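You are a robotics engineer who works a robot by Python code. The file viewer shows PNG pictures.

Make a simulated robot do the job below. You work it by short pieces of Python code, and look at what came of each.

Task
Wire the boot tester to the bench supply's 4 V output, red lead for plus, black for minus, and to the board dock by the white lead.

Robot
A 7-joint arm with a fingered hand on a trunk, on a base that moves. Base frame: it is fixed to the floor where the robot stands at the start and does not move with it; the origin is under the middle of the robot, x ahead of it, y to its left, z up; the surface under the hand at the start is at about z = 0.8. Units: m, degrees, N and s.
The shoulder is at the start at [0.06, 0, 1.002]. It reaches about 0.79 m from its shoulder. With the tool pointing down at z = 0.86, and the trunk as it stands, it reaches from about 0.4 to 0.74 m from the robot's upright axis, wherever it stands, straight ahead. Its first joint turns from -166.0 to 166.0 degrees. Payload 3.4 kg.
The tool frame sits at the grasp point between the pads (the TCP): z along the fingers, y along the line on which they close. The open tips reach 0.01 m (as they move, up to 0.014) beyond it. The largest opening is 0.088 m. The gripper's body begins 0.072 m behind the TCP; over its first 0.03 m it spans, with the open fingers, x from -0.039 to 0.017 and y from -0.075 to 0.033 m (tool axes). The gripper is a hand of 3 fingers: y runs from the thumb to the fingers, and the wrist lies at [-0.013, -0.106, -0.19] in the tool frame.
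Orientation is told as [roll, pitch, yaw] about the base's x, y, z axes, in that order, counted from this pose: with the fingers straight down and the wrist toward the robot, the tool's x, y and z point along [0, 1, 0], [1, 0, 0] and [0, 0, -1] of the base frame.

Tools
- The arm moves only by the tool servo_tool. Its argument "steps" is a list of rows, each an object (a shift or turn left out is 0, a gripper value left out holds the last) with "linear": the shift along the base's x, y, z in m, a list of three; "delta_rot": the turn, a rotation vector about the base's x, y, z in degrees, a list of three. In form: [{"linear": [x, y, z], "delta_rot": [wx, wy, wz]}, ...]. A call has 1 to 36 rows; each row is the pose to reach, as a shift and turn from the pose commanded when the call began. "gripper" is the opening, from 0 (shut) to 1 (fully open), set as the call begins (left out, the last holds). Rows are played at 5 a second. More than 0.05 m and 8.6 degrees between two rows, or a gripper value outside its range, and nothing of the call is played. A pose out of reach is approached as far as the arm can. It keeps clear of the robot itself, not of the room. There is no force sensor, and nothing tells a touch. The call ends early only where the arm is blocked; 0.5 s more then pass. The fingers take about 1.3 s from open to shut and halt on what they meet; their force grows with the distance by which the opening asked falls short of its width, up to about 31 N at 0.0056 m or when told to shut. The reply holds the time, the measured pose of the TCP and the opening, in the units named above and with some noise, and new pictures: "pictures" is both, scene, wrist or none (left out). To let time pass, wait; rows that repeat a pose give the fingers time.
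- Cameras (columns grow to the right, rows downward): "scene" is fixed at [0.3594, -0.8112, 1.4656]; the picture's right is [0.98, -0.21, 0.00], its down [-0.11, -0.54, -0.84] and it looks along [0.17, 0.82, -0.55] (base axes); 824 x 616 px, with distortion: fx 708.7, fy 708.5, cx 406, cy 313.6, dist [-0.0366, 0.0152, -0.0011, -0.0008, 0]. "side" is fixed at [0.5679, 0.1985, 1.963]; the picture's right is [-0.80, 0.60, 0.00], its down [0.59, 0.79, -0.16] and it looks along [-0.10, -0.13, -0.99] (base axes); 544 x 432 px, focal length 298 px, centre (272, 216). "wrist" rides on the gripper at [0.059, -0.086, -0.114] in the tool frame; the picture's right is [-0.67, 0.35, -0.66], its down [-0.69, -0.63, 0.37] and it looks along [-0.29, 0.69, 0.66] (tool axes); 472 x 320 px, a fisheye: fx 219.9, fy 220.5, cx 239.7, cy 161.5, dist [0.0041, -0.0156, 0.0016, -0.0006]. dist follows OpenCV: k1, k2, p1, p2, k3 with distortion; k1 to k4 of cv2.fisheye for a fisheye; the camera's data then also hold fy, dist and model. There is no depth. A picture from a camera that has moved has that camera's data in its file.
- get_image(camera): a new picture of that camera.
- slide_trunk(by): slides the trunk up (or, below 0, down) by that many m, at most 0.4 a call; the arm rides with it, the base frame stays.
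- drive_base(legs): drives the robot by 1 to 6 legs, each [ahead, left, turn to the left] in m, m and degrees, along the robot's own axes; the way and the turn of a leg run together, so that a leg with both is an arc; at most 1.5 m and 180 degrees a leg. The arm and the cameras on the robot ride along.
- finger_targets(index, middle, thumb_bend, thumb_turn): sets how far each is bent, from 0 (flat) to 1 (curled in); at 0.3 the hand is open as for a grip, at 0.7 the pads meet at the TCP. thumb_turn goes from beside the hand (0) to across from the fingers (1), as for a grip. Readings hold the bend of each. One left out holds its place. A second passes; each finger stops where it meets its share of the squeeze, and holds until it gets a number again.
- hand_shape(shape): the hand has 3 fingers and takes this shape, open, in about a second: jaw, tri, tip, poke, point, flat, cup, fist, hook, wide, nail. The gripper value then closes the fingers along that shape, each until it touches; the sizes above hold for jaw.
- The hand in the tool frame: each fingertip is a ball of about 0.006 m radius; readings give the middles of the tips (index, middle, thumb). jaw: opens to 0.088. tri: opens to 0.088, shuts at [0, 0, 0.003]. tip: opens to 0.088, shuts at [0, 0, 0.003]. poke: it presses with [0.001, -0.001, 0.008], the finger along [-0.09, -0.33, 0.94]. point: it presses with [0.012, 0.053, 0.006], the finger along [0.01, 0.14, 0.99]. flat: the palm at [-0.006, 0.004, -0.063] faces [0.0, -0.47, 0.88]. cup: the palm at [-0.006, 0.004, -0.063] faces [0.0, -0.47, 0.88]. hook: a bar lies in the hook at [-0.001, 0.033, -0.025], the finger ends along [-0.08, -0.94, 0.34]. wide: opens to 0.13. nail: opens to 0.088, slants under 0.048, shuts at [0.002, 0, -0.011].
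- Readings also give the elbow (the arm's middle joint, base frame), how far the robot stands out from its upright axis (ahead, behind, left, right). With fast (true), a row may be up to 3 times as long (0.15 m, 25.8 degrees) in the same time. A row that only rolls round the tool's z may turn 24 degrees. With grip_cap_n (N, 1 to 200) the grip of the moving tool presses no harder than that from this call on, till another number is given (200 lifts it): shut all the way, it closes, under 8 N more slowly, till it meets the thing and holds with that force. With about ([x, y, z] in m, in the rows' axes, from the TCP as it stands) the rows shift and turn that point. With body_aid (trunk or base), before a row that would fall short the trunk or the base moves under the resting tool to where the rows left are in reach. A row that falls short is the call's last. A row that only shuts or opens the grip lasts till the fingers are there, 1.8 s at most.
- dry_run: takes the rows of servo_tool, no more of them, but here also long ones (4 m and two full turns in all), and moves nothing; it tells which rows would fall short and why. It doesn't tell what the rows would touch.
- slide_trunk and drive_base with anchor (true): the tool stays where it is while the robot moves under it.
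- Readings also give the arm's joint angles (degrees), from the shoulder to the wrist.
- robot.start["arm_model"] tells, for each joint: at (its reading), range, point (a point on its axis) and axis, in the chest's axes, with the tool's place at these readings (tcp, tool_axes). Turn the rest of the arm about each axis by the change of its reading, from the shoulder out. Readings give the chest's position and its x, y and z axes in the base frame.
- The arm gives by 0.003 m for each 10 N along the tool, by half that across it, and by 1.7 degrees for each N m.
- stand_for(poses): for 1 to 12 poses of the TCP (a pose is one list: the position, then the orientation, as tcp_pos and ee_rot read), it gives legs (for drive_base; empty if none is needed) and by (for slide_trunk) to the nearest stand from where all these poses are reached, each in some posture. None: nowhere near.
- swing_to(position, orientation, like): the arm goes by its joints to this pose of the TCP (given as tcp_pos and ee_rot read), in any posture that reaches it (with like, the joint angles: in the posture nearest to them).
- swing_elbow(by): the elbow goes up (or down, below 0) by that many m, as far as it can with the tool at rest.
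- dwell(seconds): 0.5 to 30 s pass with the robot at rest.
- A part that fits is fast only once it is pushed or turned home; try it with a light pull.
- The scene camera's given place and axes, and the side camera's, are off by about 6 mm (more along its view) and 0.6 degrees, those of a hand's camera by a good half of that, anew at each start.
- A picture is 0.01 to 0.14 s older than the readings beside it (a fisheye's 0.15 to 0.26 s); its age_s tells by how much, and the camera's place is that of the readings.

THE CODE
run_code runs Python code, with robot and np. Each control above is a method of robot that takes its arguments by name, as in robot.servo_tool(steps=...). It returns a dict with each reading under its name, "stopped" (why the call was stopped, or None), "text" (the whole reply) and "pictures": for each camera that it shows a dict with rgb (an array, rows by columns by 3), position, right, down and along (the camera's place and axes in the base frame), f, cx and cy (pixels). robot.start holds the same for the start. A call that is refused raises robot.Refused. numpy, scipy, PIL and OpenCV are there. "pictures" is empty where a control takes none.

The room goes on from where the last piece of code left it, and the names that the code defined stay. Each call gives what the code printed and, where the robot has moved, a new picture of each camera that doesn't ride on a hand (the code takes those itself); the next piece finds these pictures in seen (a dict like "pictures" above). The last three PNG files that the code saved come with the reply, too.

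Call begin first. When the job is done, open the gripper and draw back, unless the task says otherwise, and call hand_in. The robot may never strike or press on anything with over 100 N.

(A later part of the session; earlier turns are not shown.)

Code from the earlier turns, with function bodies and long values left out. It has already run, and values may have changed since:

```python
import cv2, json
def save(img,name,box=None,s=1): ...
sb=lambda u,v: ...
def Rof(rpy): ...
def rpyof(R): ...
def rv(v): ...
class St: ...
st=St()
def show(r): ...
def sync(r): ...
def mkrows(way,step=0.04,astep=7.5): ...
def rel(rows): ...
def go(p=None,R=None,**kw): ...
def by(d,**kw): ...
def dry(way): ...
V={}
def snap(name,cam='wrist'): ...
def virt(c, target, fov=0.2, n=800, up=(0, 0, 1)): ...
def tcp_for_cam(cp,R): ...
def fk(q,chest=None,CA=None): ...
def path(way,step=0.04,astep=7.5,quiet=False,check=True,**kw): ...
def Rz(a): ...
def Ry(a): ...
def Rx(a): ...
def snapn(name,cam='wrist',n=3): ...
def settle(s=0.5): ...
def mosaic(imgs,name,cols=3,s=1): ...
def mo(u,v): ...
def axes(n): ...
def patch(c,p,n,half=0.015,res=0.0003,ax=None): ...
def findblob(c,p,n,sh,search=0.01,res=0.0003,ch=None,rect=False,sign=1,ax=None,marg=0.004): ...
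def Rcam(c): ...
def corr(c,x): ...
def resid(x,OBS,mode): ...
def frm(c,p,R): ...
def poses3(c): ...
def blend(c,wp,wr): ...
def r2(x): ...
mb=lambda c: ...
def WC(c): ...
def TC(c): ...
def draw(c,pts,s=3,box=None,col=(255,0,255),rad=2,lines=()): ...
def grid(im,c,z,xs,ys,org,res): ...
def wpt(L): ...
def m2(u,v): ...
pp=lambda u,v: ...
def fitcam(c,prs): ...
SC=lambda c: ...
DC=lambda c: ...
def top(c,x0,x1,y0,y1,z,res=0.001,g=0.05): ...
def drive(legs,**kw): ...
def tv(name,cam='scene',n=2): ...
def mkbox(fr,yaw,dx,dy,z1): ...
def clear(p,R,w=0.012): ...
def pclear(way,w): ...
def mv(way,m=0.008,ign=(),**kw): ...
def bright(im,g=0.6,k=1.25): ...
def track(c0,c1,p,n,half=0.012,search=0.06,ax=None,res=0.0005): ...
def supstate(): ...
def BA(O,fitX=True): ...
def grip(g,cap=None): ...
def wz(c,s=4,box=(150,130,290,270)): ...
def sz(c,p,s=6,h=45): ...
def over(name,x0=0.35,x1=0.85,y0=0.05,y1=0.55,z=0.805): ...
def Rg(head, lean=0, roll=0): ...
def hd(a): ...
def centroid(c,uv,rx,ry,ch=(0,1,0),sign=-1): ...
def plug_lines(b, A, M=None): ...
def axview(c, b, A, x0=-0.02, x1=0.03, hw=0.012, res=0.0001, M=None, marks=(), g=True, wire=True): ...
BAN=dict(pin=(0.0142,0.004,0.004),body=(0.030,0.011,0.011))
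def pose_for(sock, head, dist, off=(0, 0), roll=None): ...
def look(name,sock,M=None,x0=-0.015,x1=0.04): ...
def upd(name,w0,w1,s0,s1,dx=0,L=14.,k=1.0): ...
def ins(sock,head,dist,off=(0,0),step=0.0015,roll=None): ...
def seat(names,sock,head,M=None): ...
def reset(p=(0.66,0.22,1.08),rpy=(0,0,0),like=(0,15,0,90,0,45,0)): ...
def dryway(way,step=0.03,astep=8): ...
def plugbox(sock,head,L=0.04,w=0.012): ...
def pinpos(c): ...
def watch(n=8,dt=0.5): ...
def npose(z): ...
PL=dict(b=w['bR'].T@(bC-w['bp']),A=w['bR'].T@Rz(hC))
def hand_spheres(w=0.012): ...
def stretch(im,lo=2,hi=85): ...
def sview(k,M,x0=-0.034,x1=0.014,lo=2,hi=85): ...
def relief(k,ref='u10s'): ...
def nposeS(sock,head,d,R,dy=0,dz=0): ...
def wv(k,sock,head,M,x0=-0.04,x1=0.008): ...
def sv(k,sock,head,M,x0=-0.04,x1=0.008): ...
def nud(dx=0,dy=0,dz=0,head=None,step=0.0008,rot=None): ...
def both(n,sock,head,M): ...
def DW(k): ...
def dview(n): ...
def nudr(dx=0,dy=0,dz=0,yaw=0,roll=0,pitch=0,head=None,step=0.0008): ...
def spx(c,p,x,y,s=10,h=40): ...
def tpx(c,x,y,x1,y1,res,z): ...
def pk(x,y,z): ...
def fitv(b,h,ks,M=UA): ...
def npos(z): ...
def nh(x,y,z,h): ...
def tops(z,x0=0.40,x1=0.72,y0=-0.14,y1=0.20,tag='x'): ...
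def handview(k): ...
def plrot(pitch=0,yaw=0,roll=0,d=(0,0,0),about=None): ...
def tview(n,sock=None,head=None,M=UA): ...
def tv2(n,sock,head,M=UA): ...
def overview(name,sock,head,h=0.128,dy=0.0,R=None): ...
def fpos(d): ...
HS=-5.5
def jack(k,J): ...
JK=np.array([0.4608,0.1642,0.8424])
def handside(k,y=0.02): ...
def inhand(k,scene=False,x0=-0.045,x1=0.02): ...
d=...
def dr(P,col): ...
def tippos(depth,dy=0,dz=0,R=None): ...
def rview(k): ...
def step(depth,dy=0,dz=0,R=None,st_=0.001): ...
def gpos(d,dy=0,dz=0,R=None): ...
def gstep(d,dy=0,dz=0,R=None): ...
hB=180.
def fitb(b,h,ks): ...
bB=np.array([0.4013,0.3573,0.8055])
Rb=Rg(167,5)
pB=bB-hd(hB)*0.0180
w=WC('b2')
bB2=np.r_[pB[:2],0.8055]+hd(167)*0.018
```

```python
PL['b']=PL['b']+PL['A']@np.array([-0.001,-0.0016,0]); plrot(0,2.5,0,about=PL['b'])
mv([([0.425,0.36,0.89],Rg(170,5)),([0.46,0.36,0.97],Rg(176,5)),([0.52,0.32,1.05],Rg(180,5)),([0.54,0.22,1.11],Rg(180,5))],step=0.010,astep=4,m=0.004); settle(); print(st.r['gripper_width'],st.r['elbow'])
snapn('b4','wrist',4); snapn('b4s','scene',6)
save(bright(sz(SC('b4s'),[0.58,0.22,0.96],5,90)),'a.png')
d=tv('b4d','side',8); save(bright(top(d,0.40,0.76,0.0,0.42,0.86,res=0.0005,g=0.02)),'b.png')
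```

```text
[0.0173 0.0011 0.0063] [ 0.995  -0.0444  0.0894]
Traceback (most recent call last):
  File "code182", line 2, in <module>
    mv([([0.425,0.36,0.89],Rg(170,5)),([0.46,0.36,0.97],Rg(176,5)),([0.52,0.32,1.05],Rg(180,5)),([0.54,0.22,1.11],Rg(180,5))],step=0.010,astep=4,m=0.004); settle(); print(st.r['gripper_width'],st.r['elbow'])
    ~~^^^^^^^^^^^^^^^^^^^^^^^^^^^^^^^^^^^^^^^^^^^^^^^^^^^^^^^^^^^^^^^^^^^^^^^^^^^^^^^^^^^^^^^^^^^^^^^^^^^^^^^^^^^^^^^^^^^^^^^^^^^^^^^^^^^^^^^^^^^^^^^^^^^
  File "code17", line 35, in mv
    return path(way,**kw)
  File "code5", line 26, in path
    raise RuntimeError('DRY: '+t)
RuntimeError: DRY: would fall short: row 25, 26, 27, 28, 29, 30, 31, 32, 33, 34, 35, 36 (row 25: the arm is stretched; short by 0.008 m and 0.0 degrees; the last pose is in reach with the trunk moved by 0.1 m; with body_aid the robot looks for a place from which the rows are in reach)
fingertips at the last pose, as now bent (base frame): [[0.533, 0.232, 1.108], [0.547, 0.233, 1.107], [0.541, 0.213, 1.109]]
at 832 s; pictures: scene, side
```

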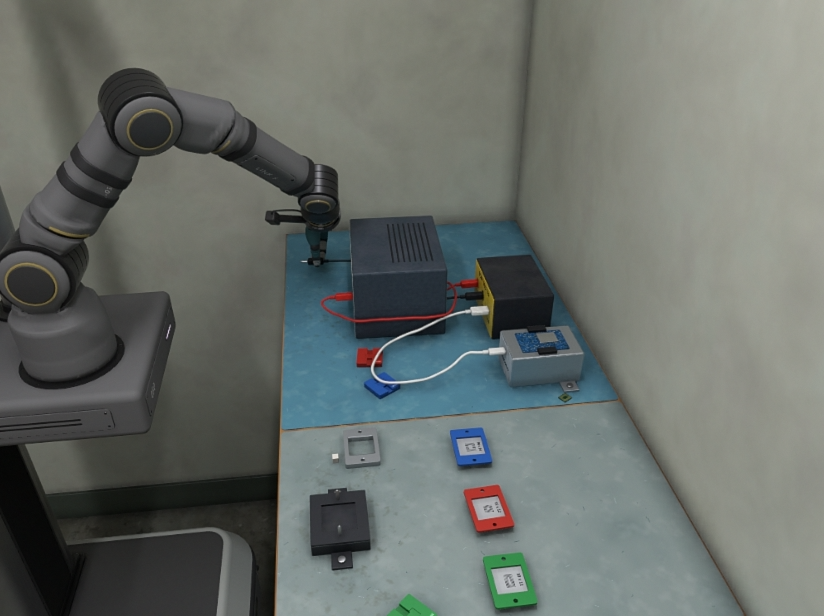

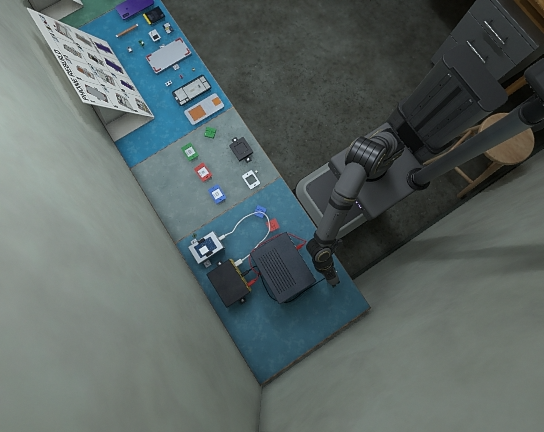

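```python
mv([([0.425,0.36,0.89],Rg(170,5)),([0.48,0.36,0.98],Rg(176,5))],step=0.010,astep=4,m=0.004); settle()
drive([[0.16,0,0]],anchor=True); print(st.r['gripper_width'],st.r['elbow'])
mv([([0.55,0.35,1.03],Rg(180,3)),([0.60,0.28,1.10],Rg(180,0)),([0.60,0.20,1.13],Rg(180,0))],step=0.010,astep=4,m=0.004); settle(); print(st.r['gripper_width'],st.r['elbow'])
snapn('b4','wrist',4); snapn('b4s','scene',6)
save(bright(sz(SC('b4s'),[0.60,0.22,0.98],5,90)),'a.png')
d=tv('b4d','side',8); save(bright(top(d,0.40,0.76,0.0,0.42,0.86,res=0.0005,g=0.02)),'b.png')
```

```text
t 836.3 p [0.4809, 0.3608, 0.9791] rot [5.3, 0.2, 86.0] w 0.0073 q [-5.8, 38.0, 23.5, 64.1, 22.5, 70.1, -70.5] stop None
None [0.1268, 0.1118, -3.8] [0.127, 0.1099, 1.0008] [0.9979, -0.064, 0.0006] [0.4798, 0.3612, 0.9826] [5.1, 0.2, 86.1]
0.0072 [0.2326, 0.1167, 1.2589]
t 847.7 p [0.6007, 0.1997, 1.1301] rot [0.1, -0.2, 89.7] w 0.0074 q [12.8, 22.6, 22.9, 58.1, 28.7, 96.6, -80.7] stop None
0.0074 [0.3146, 0.0813, 1.229]
at 848 s; pictures: scene, side, a.png, b.png
```

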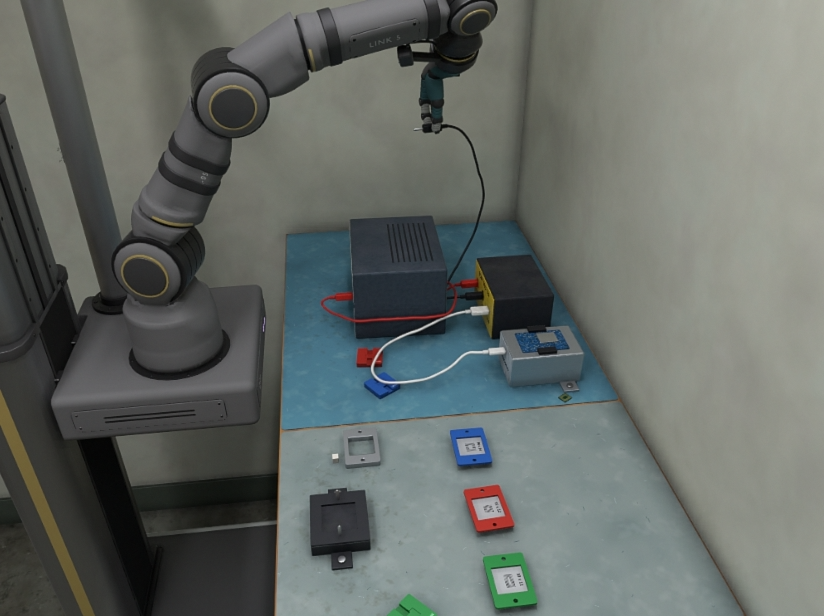

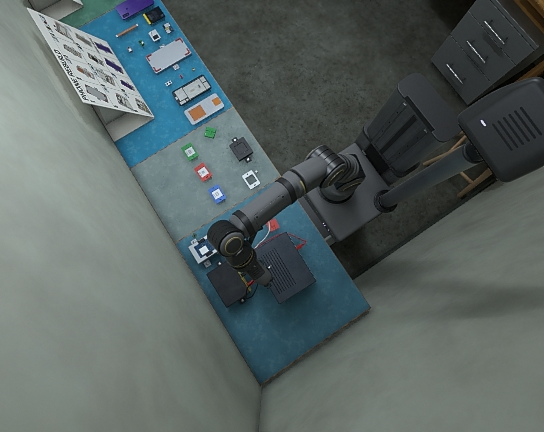

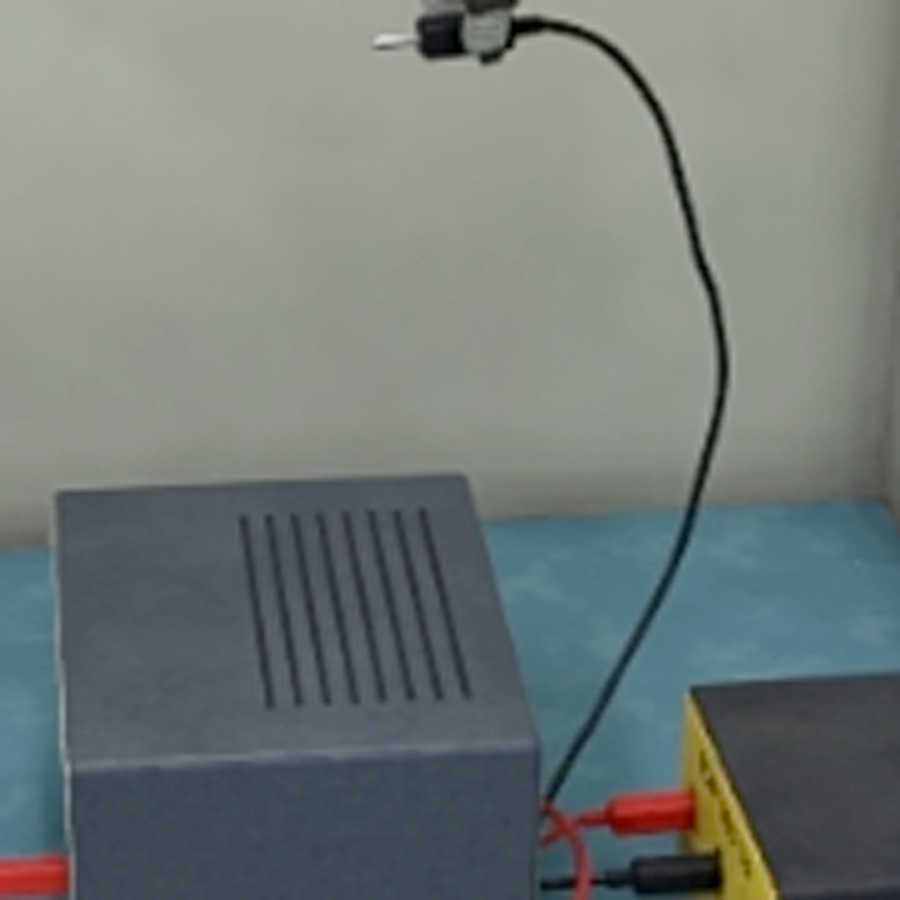

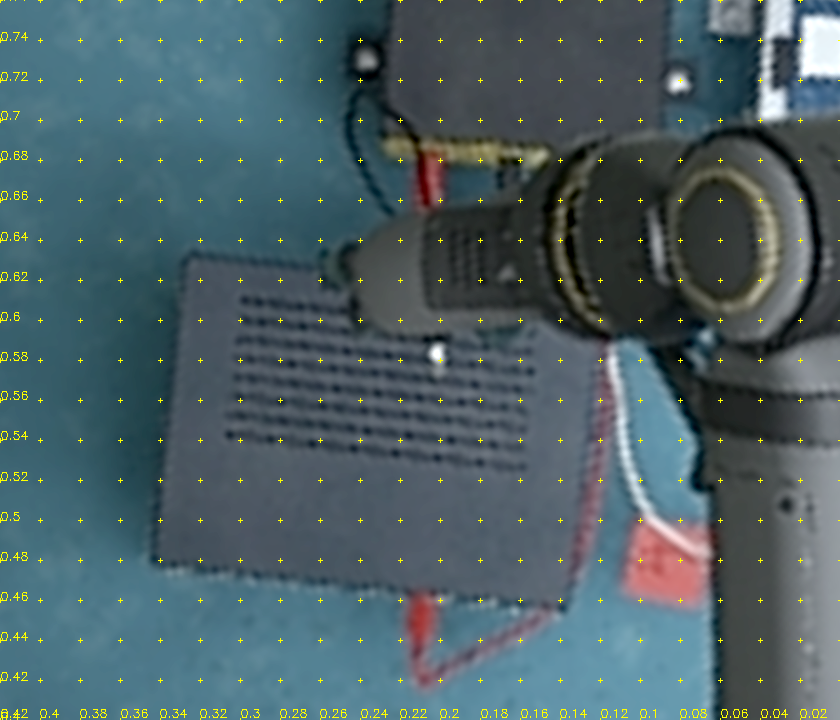

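```python
mv([([0.58,0.08,1.10],Rg(185,0)),([0.55,-0.01,1.03],Rg(195,0)),([0.53,-0.04,0.97],Rg(200,3))],step=0.010,astep=4,m=0.008); settle(); print(st.r['gripper_width'],st.r['elbow'],st.r['joint angles'])
snapn('b5','wrist',4); snapn('b5s','scene',6)
save(bright(sz(SC('b5s'),[0.60,0.15,0.88],7,60)),'a.png')
d=tv('b5d','side',8); save(bright(top(d,0.40,0.76,-0.12,0.32,0.86,res=0.0005,g=0.02)),'b.png')
```

```text
t 855.1 p [0.5324, -0.0417, 0.9705] rot [3.0, -0.4, 109.8] w 0.0068 q [37.5, 30.5, 14.9, 75.9, 16.0, 103.8, -135.2] stop None
0.0068 [0.3118, 0.0069, 1.2099] [37.5, 30.5, 14.9, 75.9, 16.0, 103.8, -135.2]
at 856 s; pictures: scene, side, a.png, b.png
```

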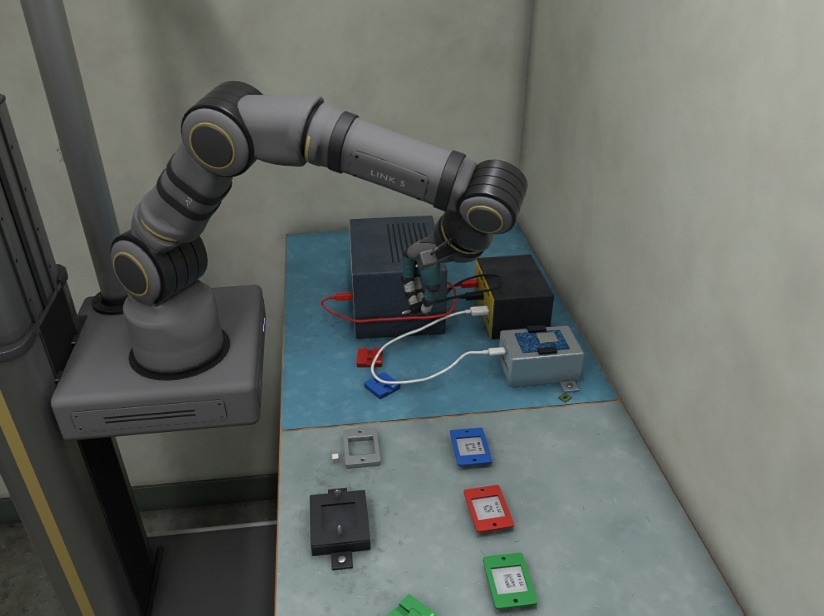

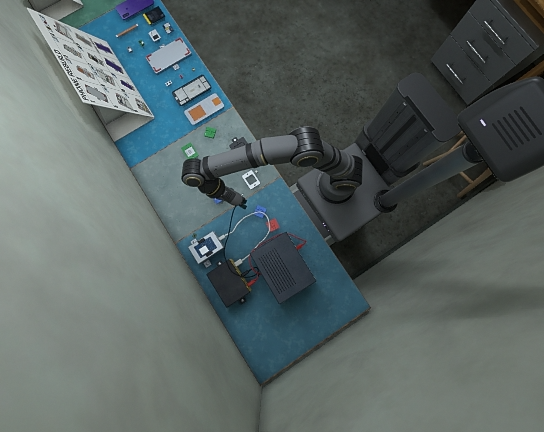

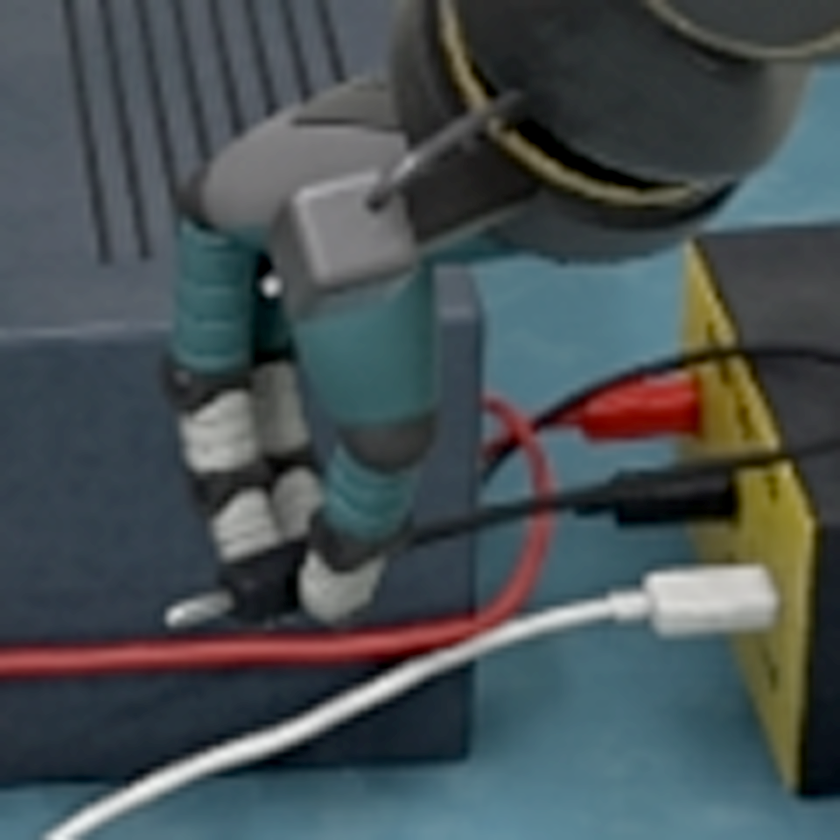

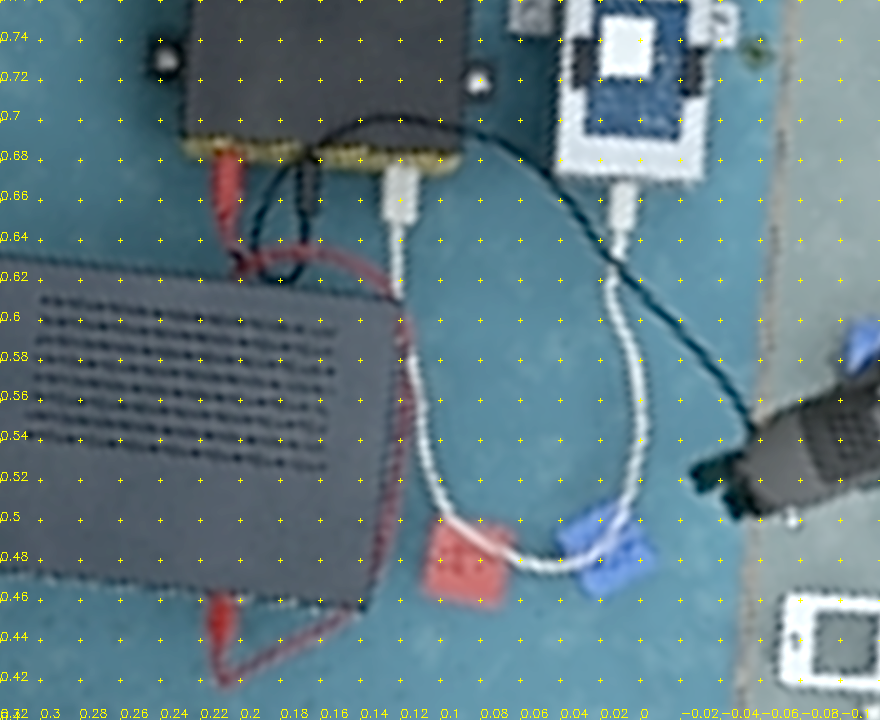

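```python
mv([([0.48,-0.07,0.94],Rg(205,5)),([0.44,-0.08,0.92],Rg(210,5))],step=0.007,astep=4,m=0.008); settle(); print(st.r['gripper_width'],st.r['elbow'],st.r['joint angles'])
snapn('b6','wrist',4); snapn('b6s','scene',6)
save(bright(sz(SC('b6s'),[0.60,0.15,0.88],7,60)),'a.png')
d=tv('b6d','side',8); save(bright(top(d,0.40,0.76,-0.12,0.32,0.86,res=0.0005,g=0.02)),'b.png')
```

```text
t 859.5 p [0.4423, -0.0809, 0.9209] rot [5.0, -0.3, 119.6] w 0.0074 q [45.0, 24.0, 12.4, 94.8, 6.0, 97.7, -154.8] stop None
0.0074 [0.2821, 0.0086, 1.2268] [45.0, 24.0, 12.4, 94.8, 6.0, 97.7, -154.7]
at 860 s; pictures: scene, side, a.png, b.png
```

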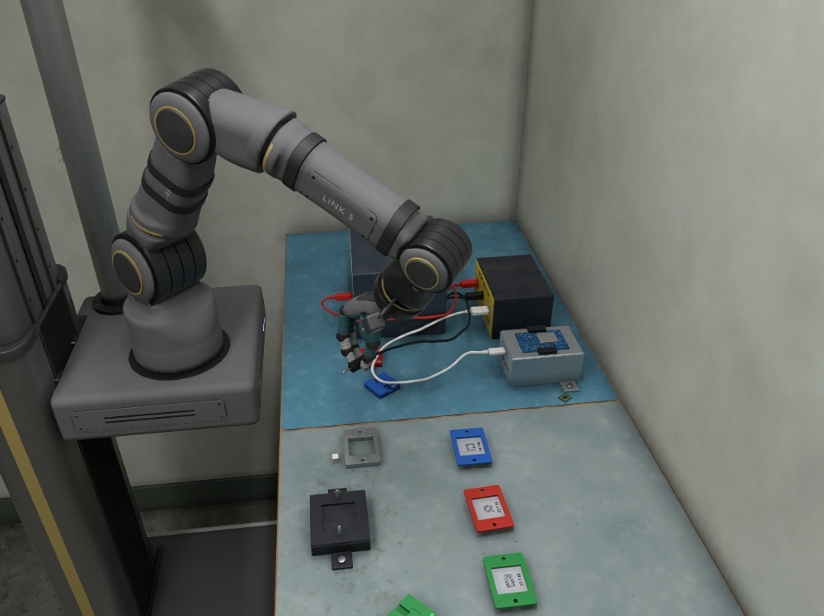

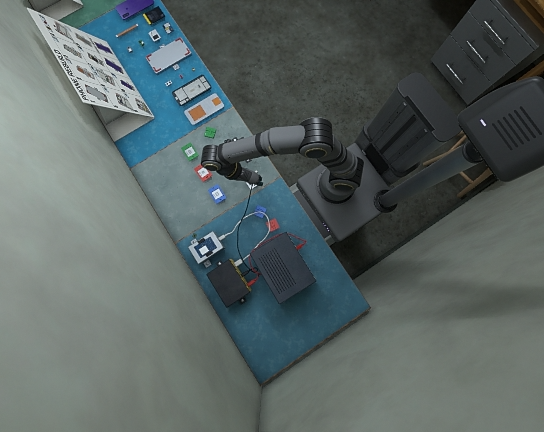

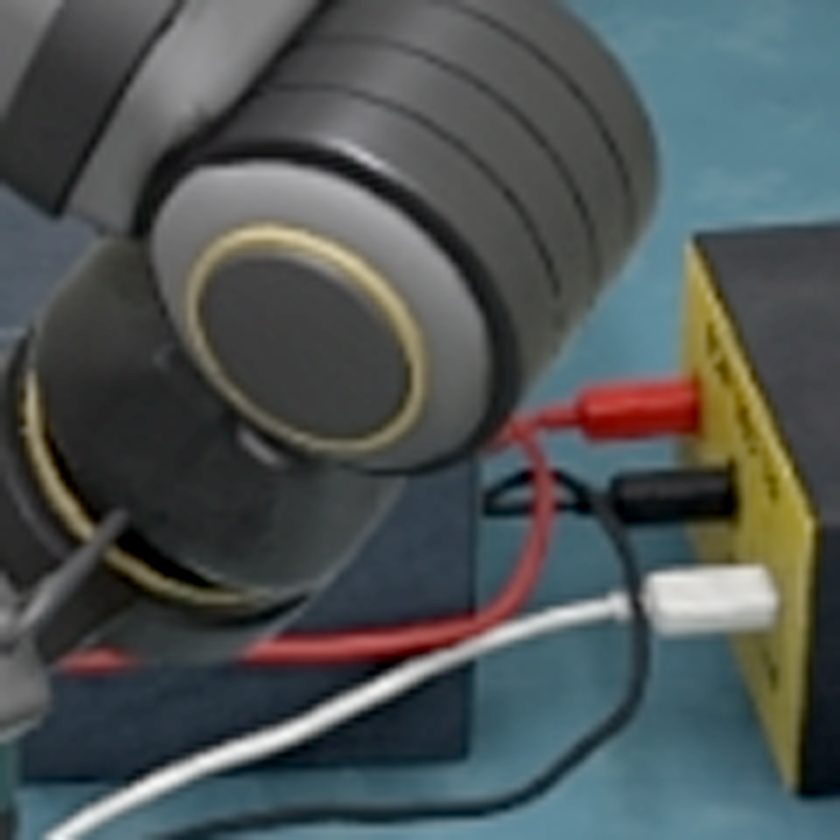

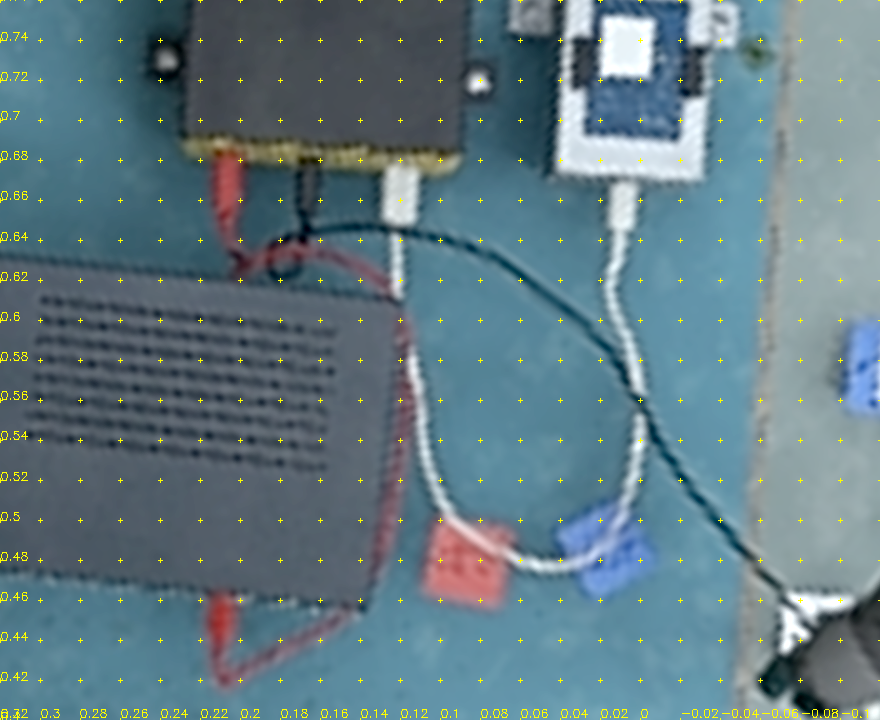

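```python
mv([([0.445,-0.04,0.92],Rg(175,5))],step=0.008,astep=4,m=0.008); settle()
drive([[-0.17,0,0]],anchor=True); print(st.r['gripper_width'],st.r['elbow'])
mv([([0.455,0.0,0.92],Rg(120,5)),([0.455,0.04,0.91],Rg(70,5)),([0.44,0.08,0.90],Rg(25,5))],step=0.008,astep=4,m=0.008); settle(); print(st.r['gripper_width'],st.r['elbow'],st.r['joint angles'])
snapn('b7','wrist',4); snapn('b7s','scene',6)
save(bright(V['b7']['rgb']),'a.png',None,2)
mosaic([inhand('b7',0,-0.03,0.02),inhand('b7',1,-0.03,0.02)],'b.png',2,1.2)
```

```text
t 862.4 p [0.4451, -0.04, 0.9217] rot [5.2, -0.3, 84.8] w 0.0064 q [47.1, 14.3, 9.1, 107.9, 24.4, 85.7, -132.4] stop None
None [-0.0451, 0.1228, -4.0] [-0.0429, 0.1201, 1.0016] [0.998, -0.064, -0.0001] [0.4449, -0.0395, 0.9212] [5.1, -0.4, 84.9]
0.0064 [0.193, -0.0061, 1.1549]
t 876.3 p [0.4416, 0.0799, 0.8998] rot [5.3, 0.1, -64.8] w 0.0065 q [-30.0, 12.6, -20.4, 115.5, -43.6, 44.4, 103.4] stop None
0.0065 [0.1028, 0.147, 1.2466] [-30.0, 12.6, -20.4, 115.4, -43.5, 44.4, 103.4]
at 877 s; pictures: scene, side, a.png, b.png
```

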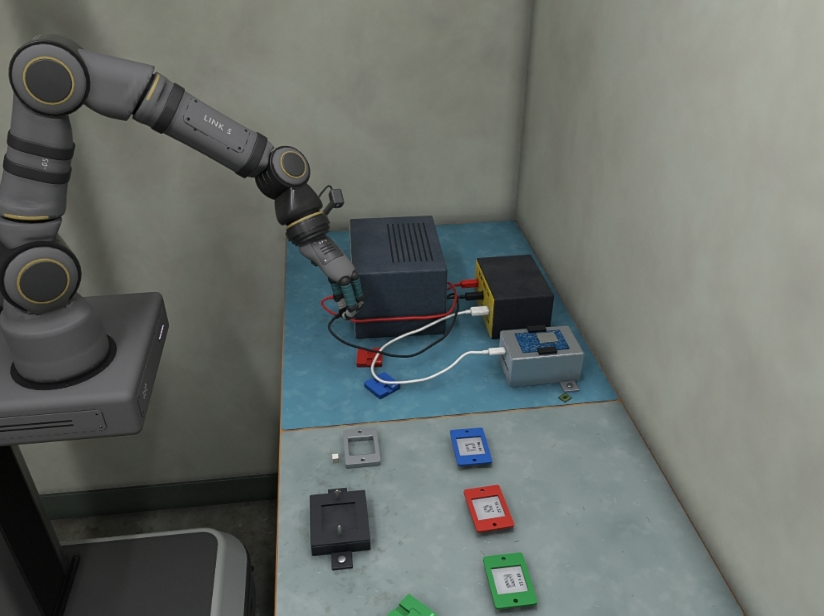

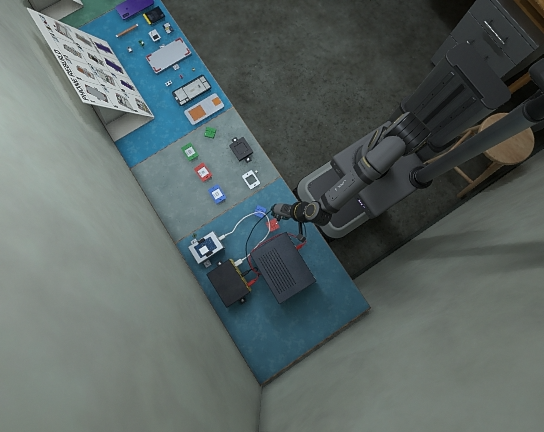

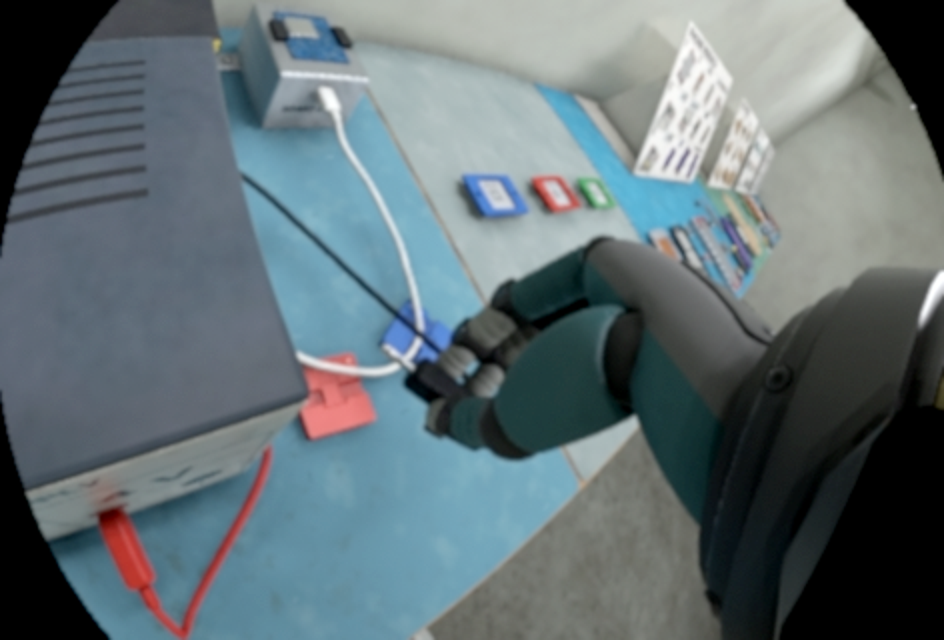

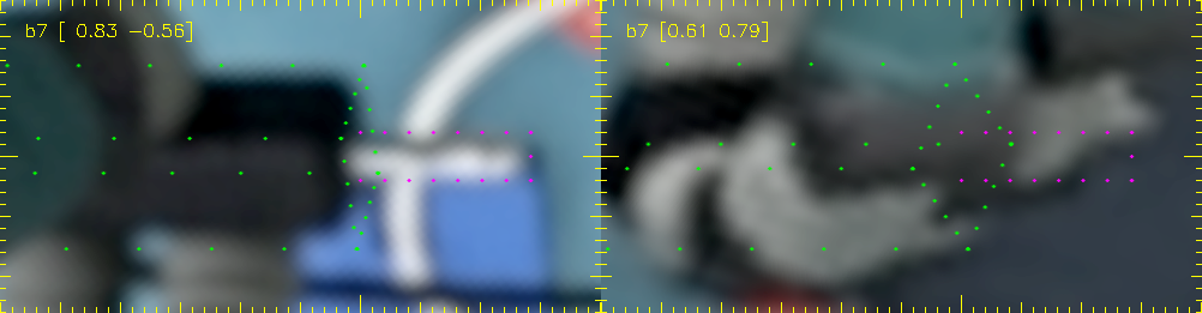

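```python
p_,R_=pose_for(JK,HS,0.022); print(p_,rpyof(R_),[{k:round(float(v),4) for k,v in clear(*pose_for(JK,HS,dd),0.007).items() if v<0.02} for dd in (0.022,0.008,0.0,-0.003)])
mv([([0.41,0.12,0.885],Rg(0,5)),([0.395,0.165,0.865],R_)],step=0.006,astep=3,m=0.006); settle()
snapn('b8','wrist',4); print(jack('b8',JK)[1:], Rz(HS).T@(np.array(WC('b8')['position'])-JK))
mv([(p_+[-0.003,0,0.008],R_),(p_,R_)],step=0.004,astep=3,m=0.004); settle(); print(st.r['gripper_width'],st.r['fingertips'],st.r['elbow'])
ims=look('b9',JK,BAN,-0.02,0.03); save(np.vstack(ims),'a.png',None,1.8)
save(bright(wz(V['b9'],5,(140,110,310,270))),'b.png')
```

```text
[0.4215 0.1699 0.8471] [  5.134    0.0649 -98.0451] [{'redS': 0.0103}, {'supply': 0.013, 'redS': 0.0103}, {'supply': 0.0052, 'redS': 0.0103}, {'supply': 0.0022, 'redS': 0.0103}]
t 880.9 p [0.3956, 0.1635, 0.865] rot [5.4, 0.1, -98.2] w 0.0065 q [-40.7, 24.3, -16.1, 106.4, -29.6, 68.7, 137.0] stop None
(0.8680081963539124, array([ 0.  ,  0.59, -0.32])) [-0.0162  0.08    0.147 ]
t 883.7 p [0.4224, 0.1699, 0.8471] rot [5.3, 0.1, -98.1] w 0.0065 q [-39.0, 31.5, -15.7, 99.2, -28.1, 68.1, 135.6] stop None
0.0065 [[0.0073, 0.01, 0.0024], [-0.0068, 0.0113, 0.0036], [-0.0008, -0.0086, 0.003]] [0.1576, 0.2044, 1.2092]
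base rel socket (plug axes, mm) [-21.67  -0.    -0.05] ups [ 0.    0.83 -0.56] [-0.    0.54  0.84]
at 884 s; pictures: scene, side, a.png, b.png
```

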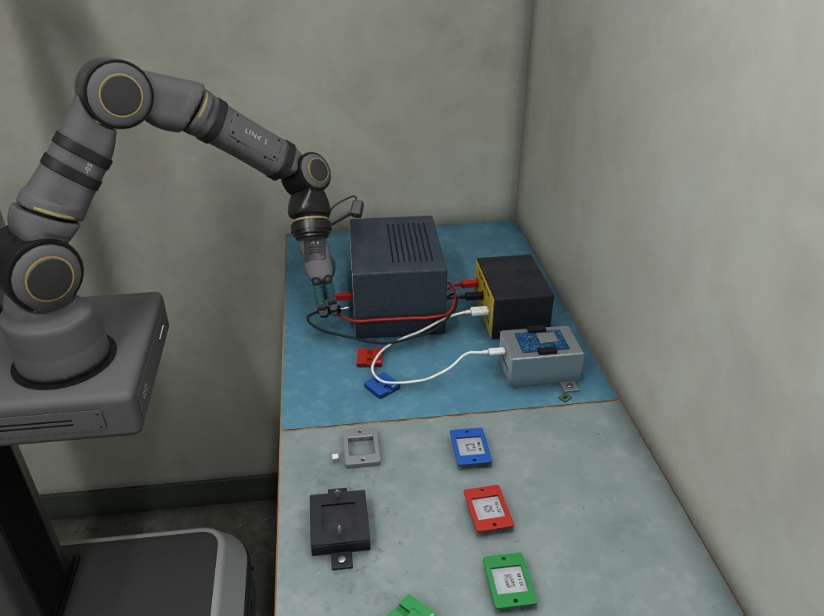

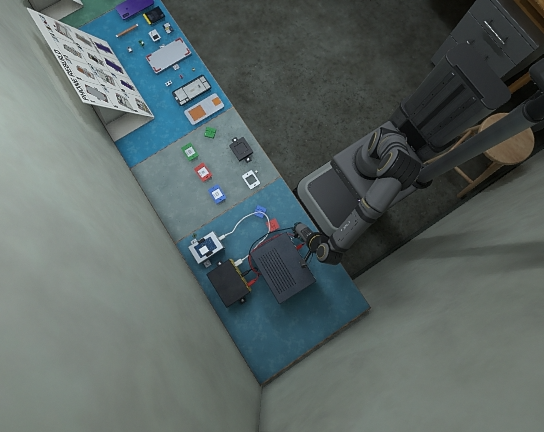

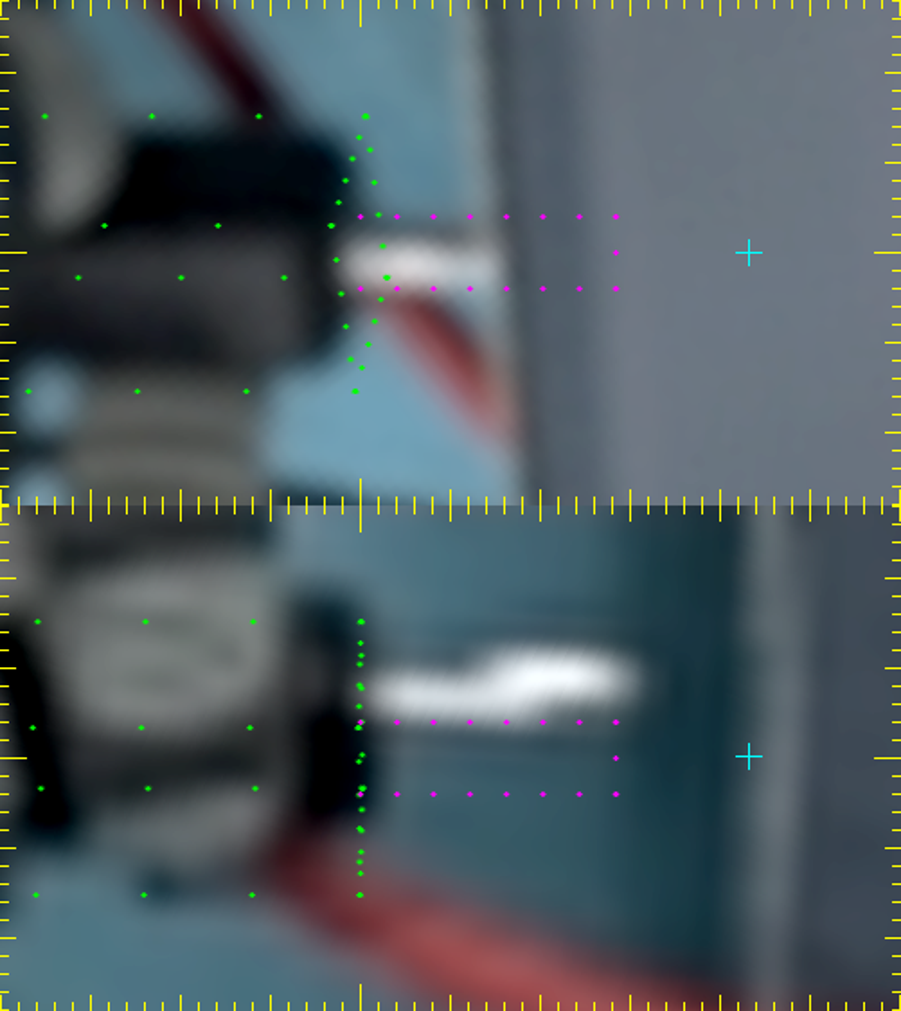

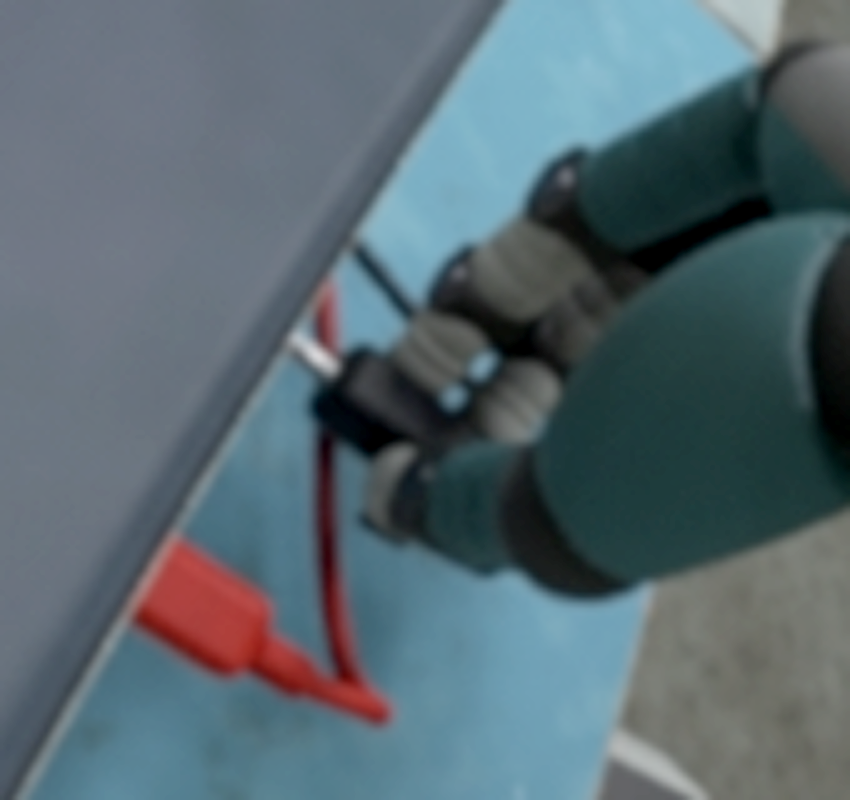

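```python
upd('b9',-0.1,-0.4,1.7,2.8,dx=0.0)
print([{k:round(float(v),4) for k,v in clear(*pose_for(JK,HS,dd),0.007).items() if v<0.02} for dd in (0.019,0.008,0.005,0.0)])
ins(JK,HS,0.021)
ims=look('b10',JK,BAN,-0.02,0.03); save(np.vstack(ims),'a.png',None,1.8)
```

```text
tip shift [1.24 2.53] yaw,pitch-up [1.5 4.4] b [0.0174 0.0003 0.0048] axis [ 0.9974 -0.0705  0.013 ]
[{'supply': 0.0185, 'redS': 0.0106}, {'supply': 0.0075, 'redS': 0.0106}, {'supply': 0.0045, 'redS': 0.0106}, {'supply': -0.0005, 'redS': 0.0106}]
dist 0.021 dev mm [ 0.  -0.7  0.6] rot [ 0.2 -0.1 -0.1] [[0.0071, 0.0101, 0.0023], [-0.0055, 0.0112, 0.0022], [-0.0001, -0.0089, 0.0034]] 0.008
base rel socket (plug axes, mm) [-21.14  -0.27   0.43] ups [ 0.    0.82 -0.57] [-0.    0.54  0.84]
at 886 s; pictures: scene, side, a.png
```

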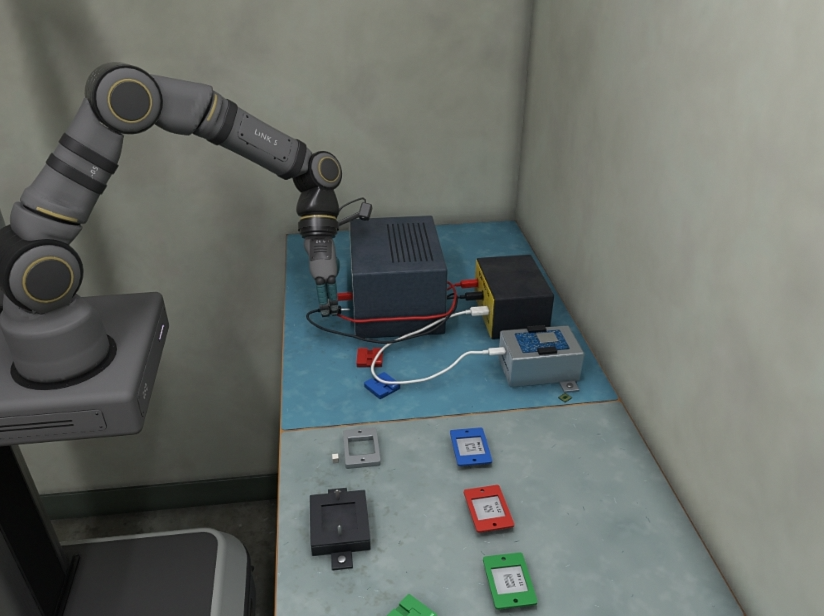

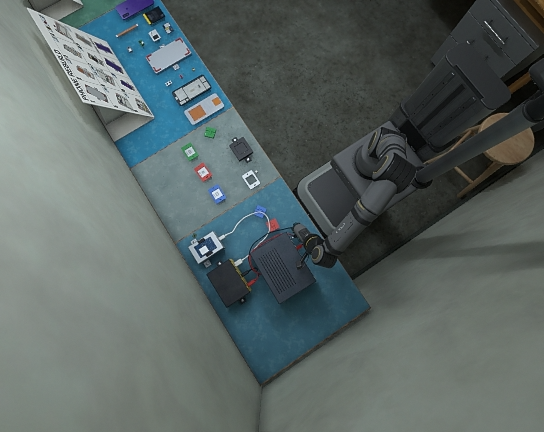

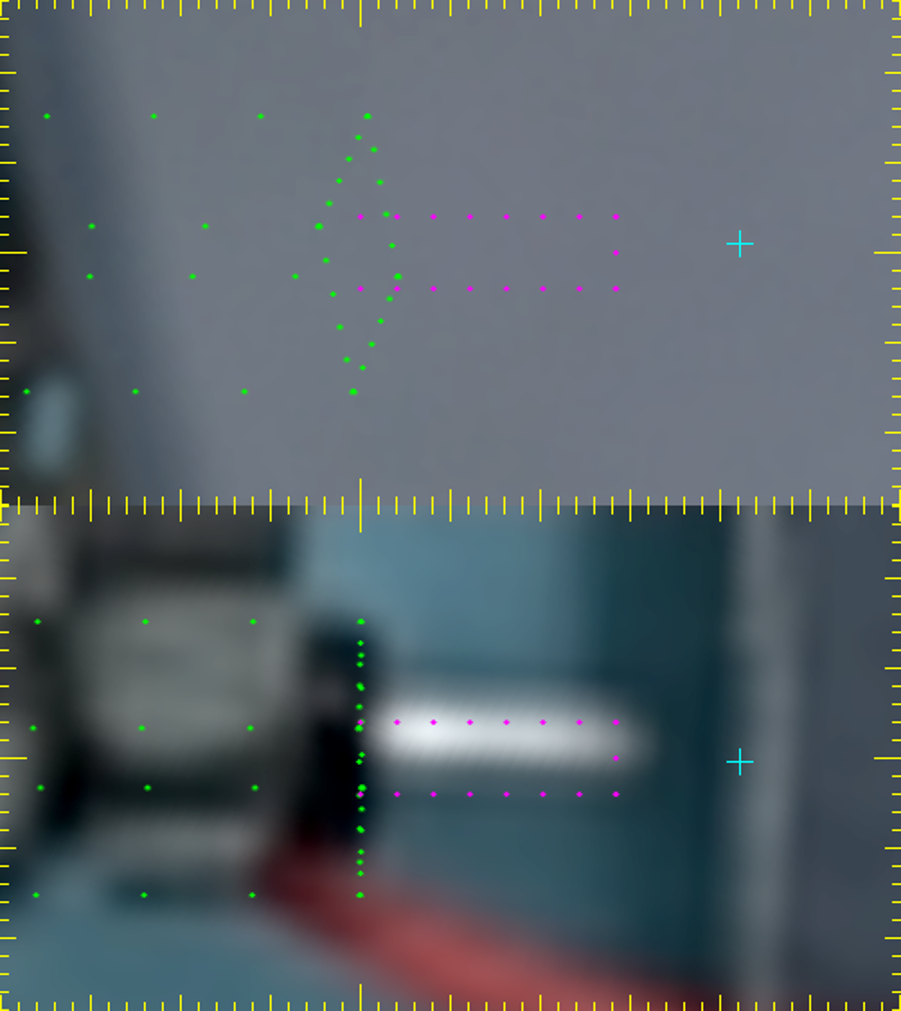

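```python
def kview(k):
    snapn(k,'wrist',2); snapn(k+'s','scene',6)
    b=axview(SC(k+'s'),JK,Rz(HS),-0.056,0.006,0.012,M=BAN)[0]; cv2.putText(b,k,(20,30),0,0.6,(255,255,0),1); return b
I=[]
ins(JK,HS,0.016); ins(JK,HS,0.0115,step=0.001); I.append(kview('b11'))
mosaic(I,'a.png',1,1.6)
```

```text
dist 0.016 dev mm [ 0.9 -0.2 -0.6] rot [ 0.2 -0.1 -0.1] [[0.0071, 0.0101, 0.0023], [-0.0055, 0.0112, 0.0022], [-0.0001, -0.0089, 0.0034]] 0.008
dist 0.0115 dev mm [ 1.7  0.3 -0.4] rot [ 0.3 -0.2 -0.2] [[0.0072, 0.0108, 0.0031], [-0.0059, 0.0112, 0.0037], [-0.0009, -0.0072, 0.0017]] 0.0076
at 890 s; pictures: scene, side, a.png
```

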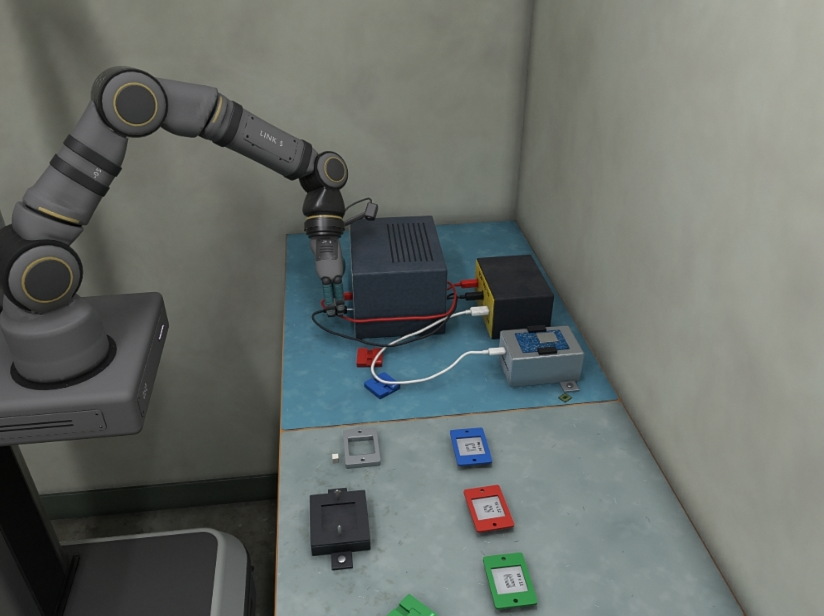

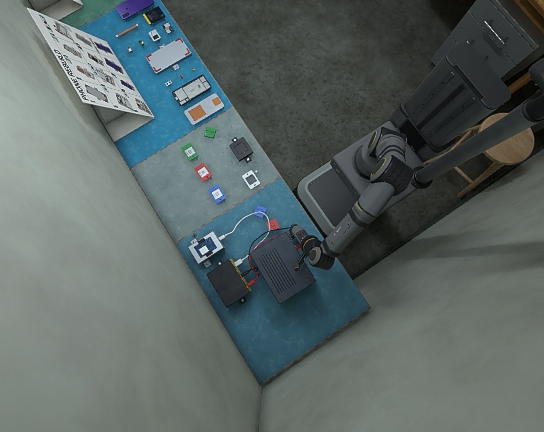

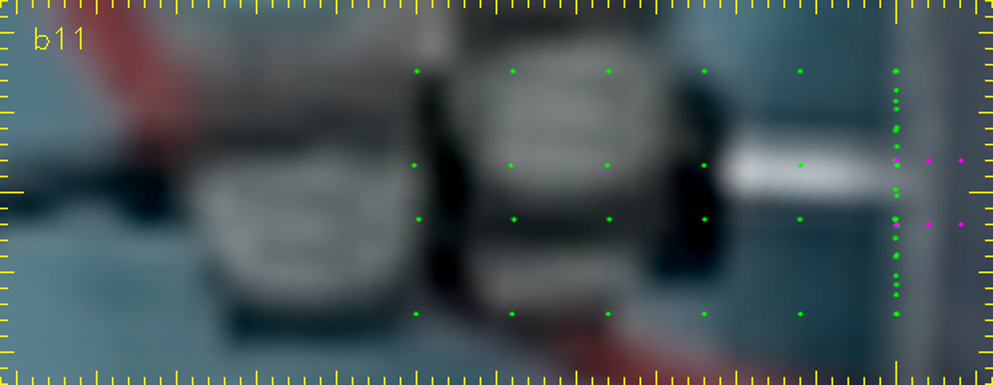

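```python
I=[]
ins(JK,HS,0.0062,step=0.001); I.append(kview('b12'))
gt=np.array([0,0.0012,0.0032])
gnow=Rz(HS).T@(np.array(st.r['tcp_pos'])+Rof(st.r['ee_rot'])@gt-JK)*1000; print('grip point',gnow.round(1))
mosaic(I,'a.png',1,1.6)
```

```text
dist 0.0062 dev mm [-0.7 -0.4  0.1] rot [ 0.4 -0.2 -0.2] [[0.0072, 0.0108, 0.0031], [-0.0059, 0.0112, 0.0037], [-0.0009, -0.0072, 0.0017]] 0.0075
grip point [-24.3  -0.1   1.5]
at 892 s; pictures: scene, side, a.png
```

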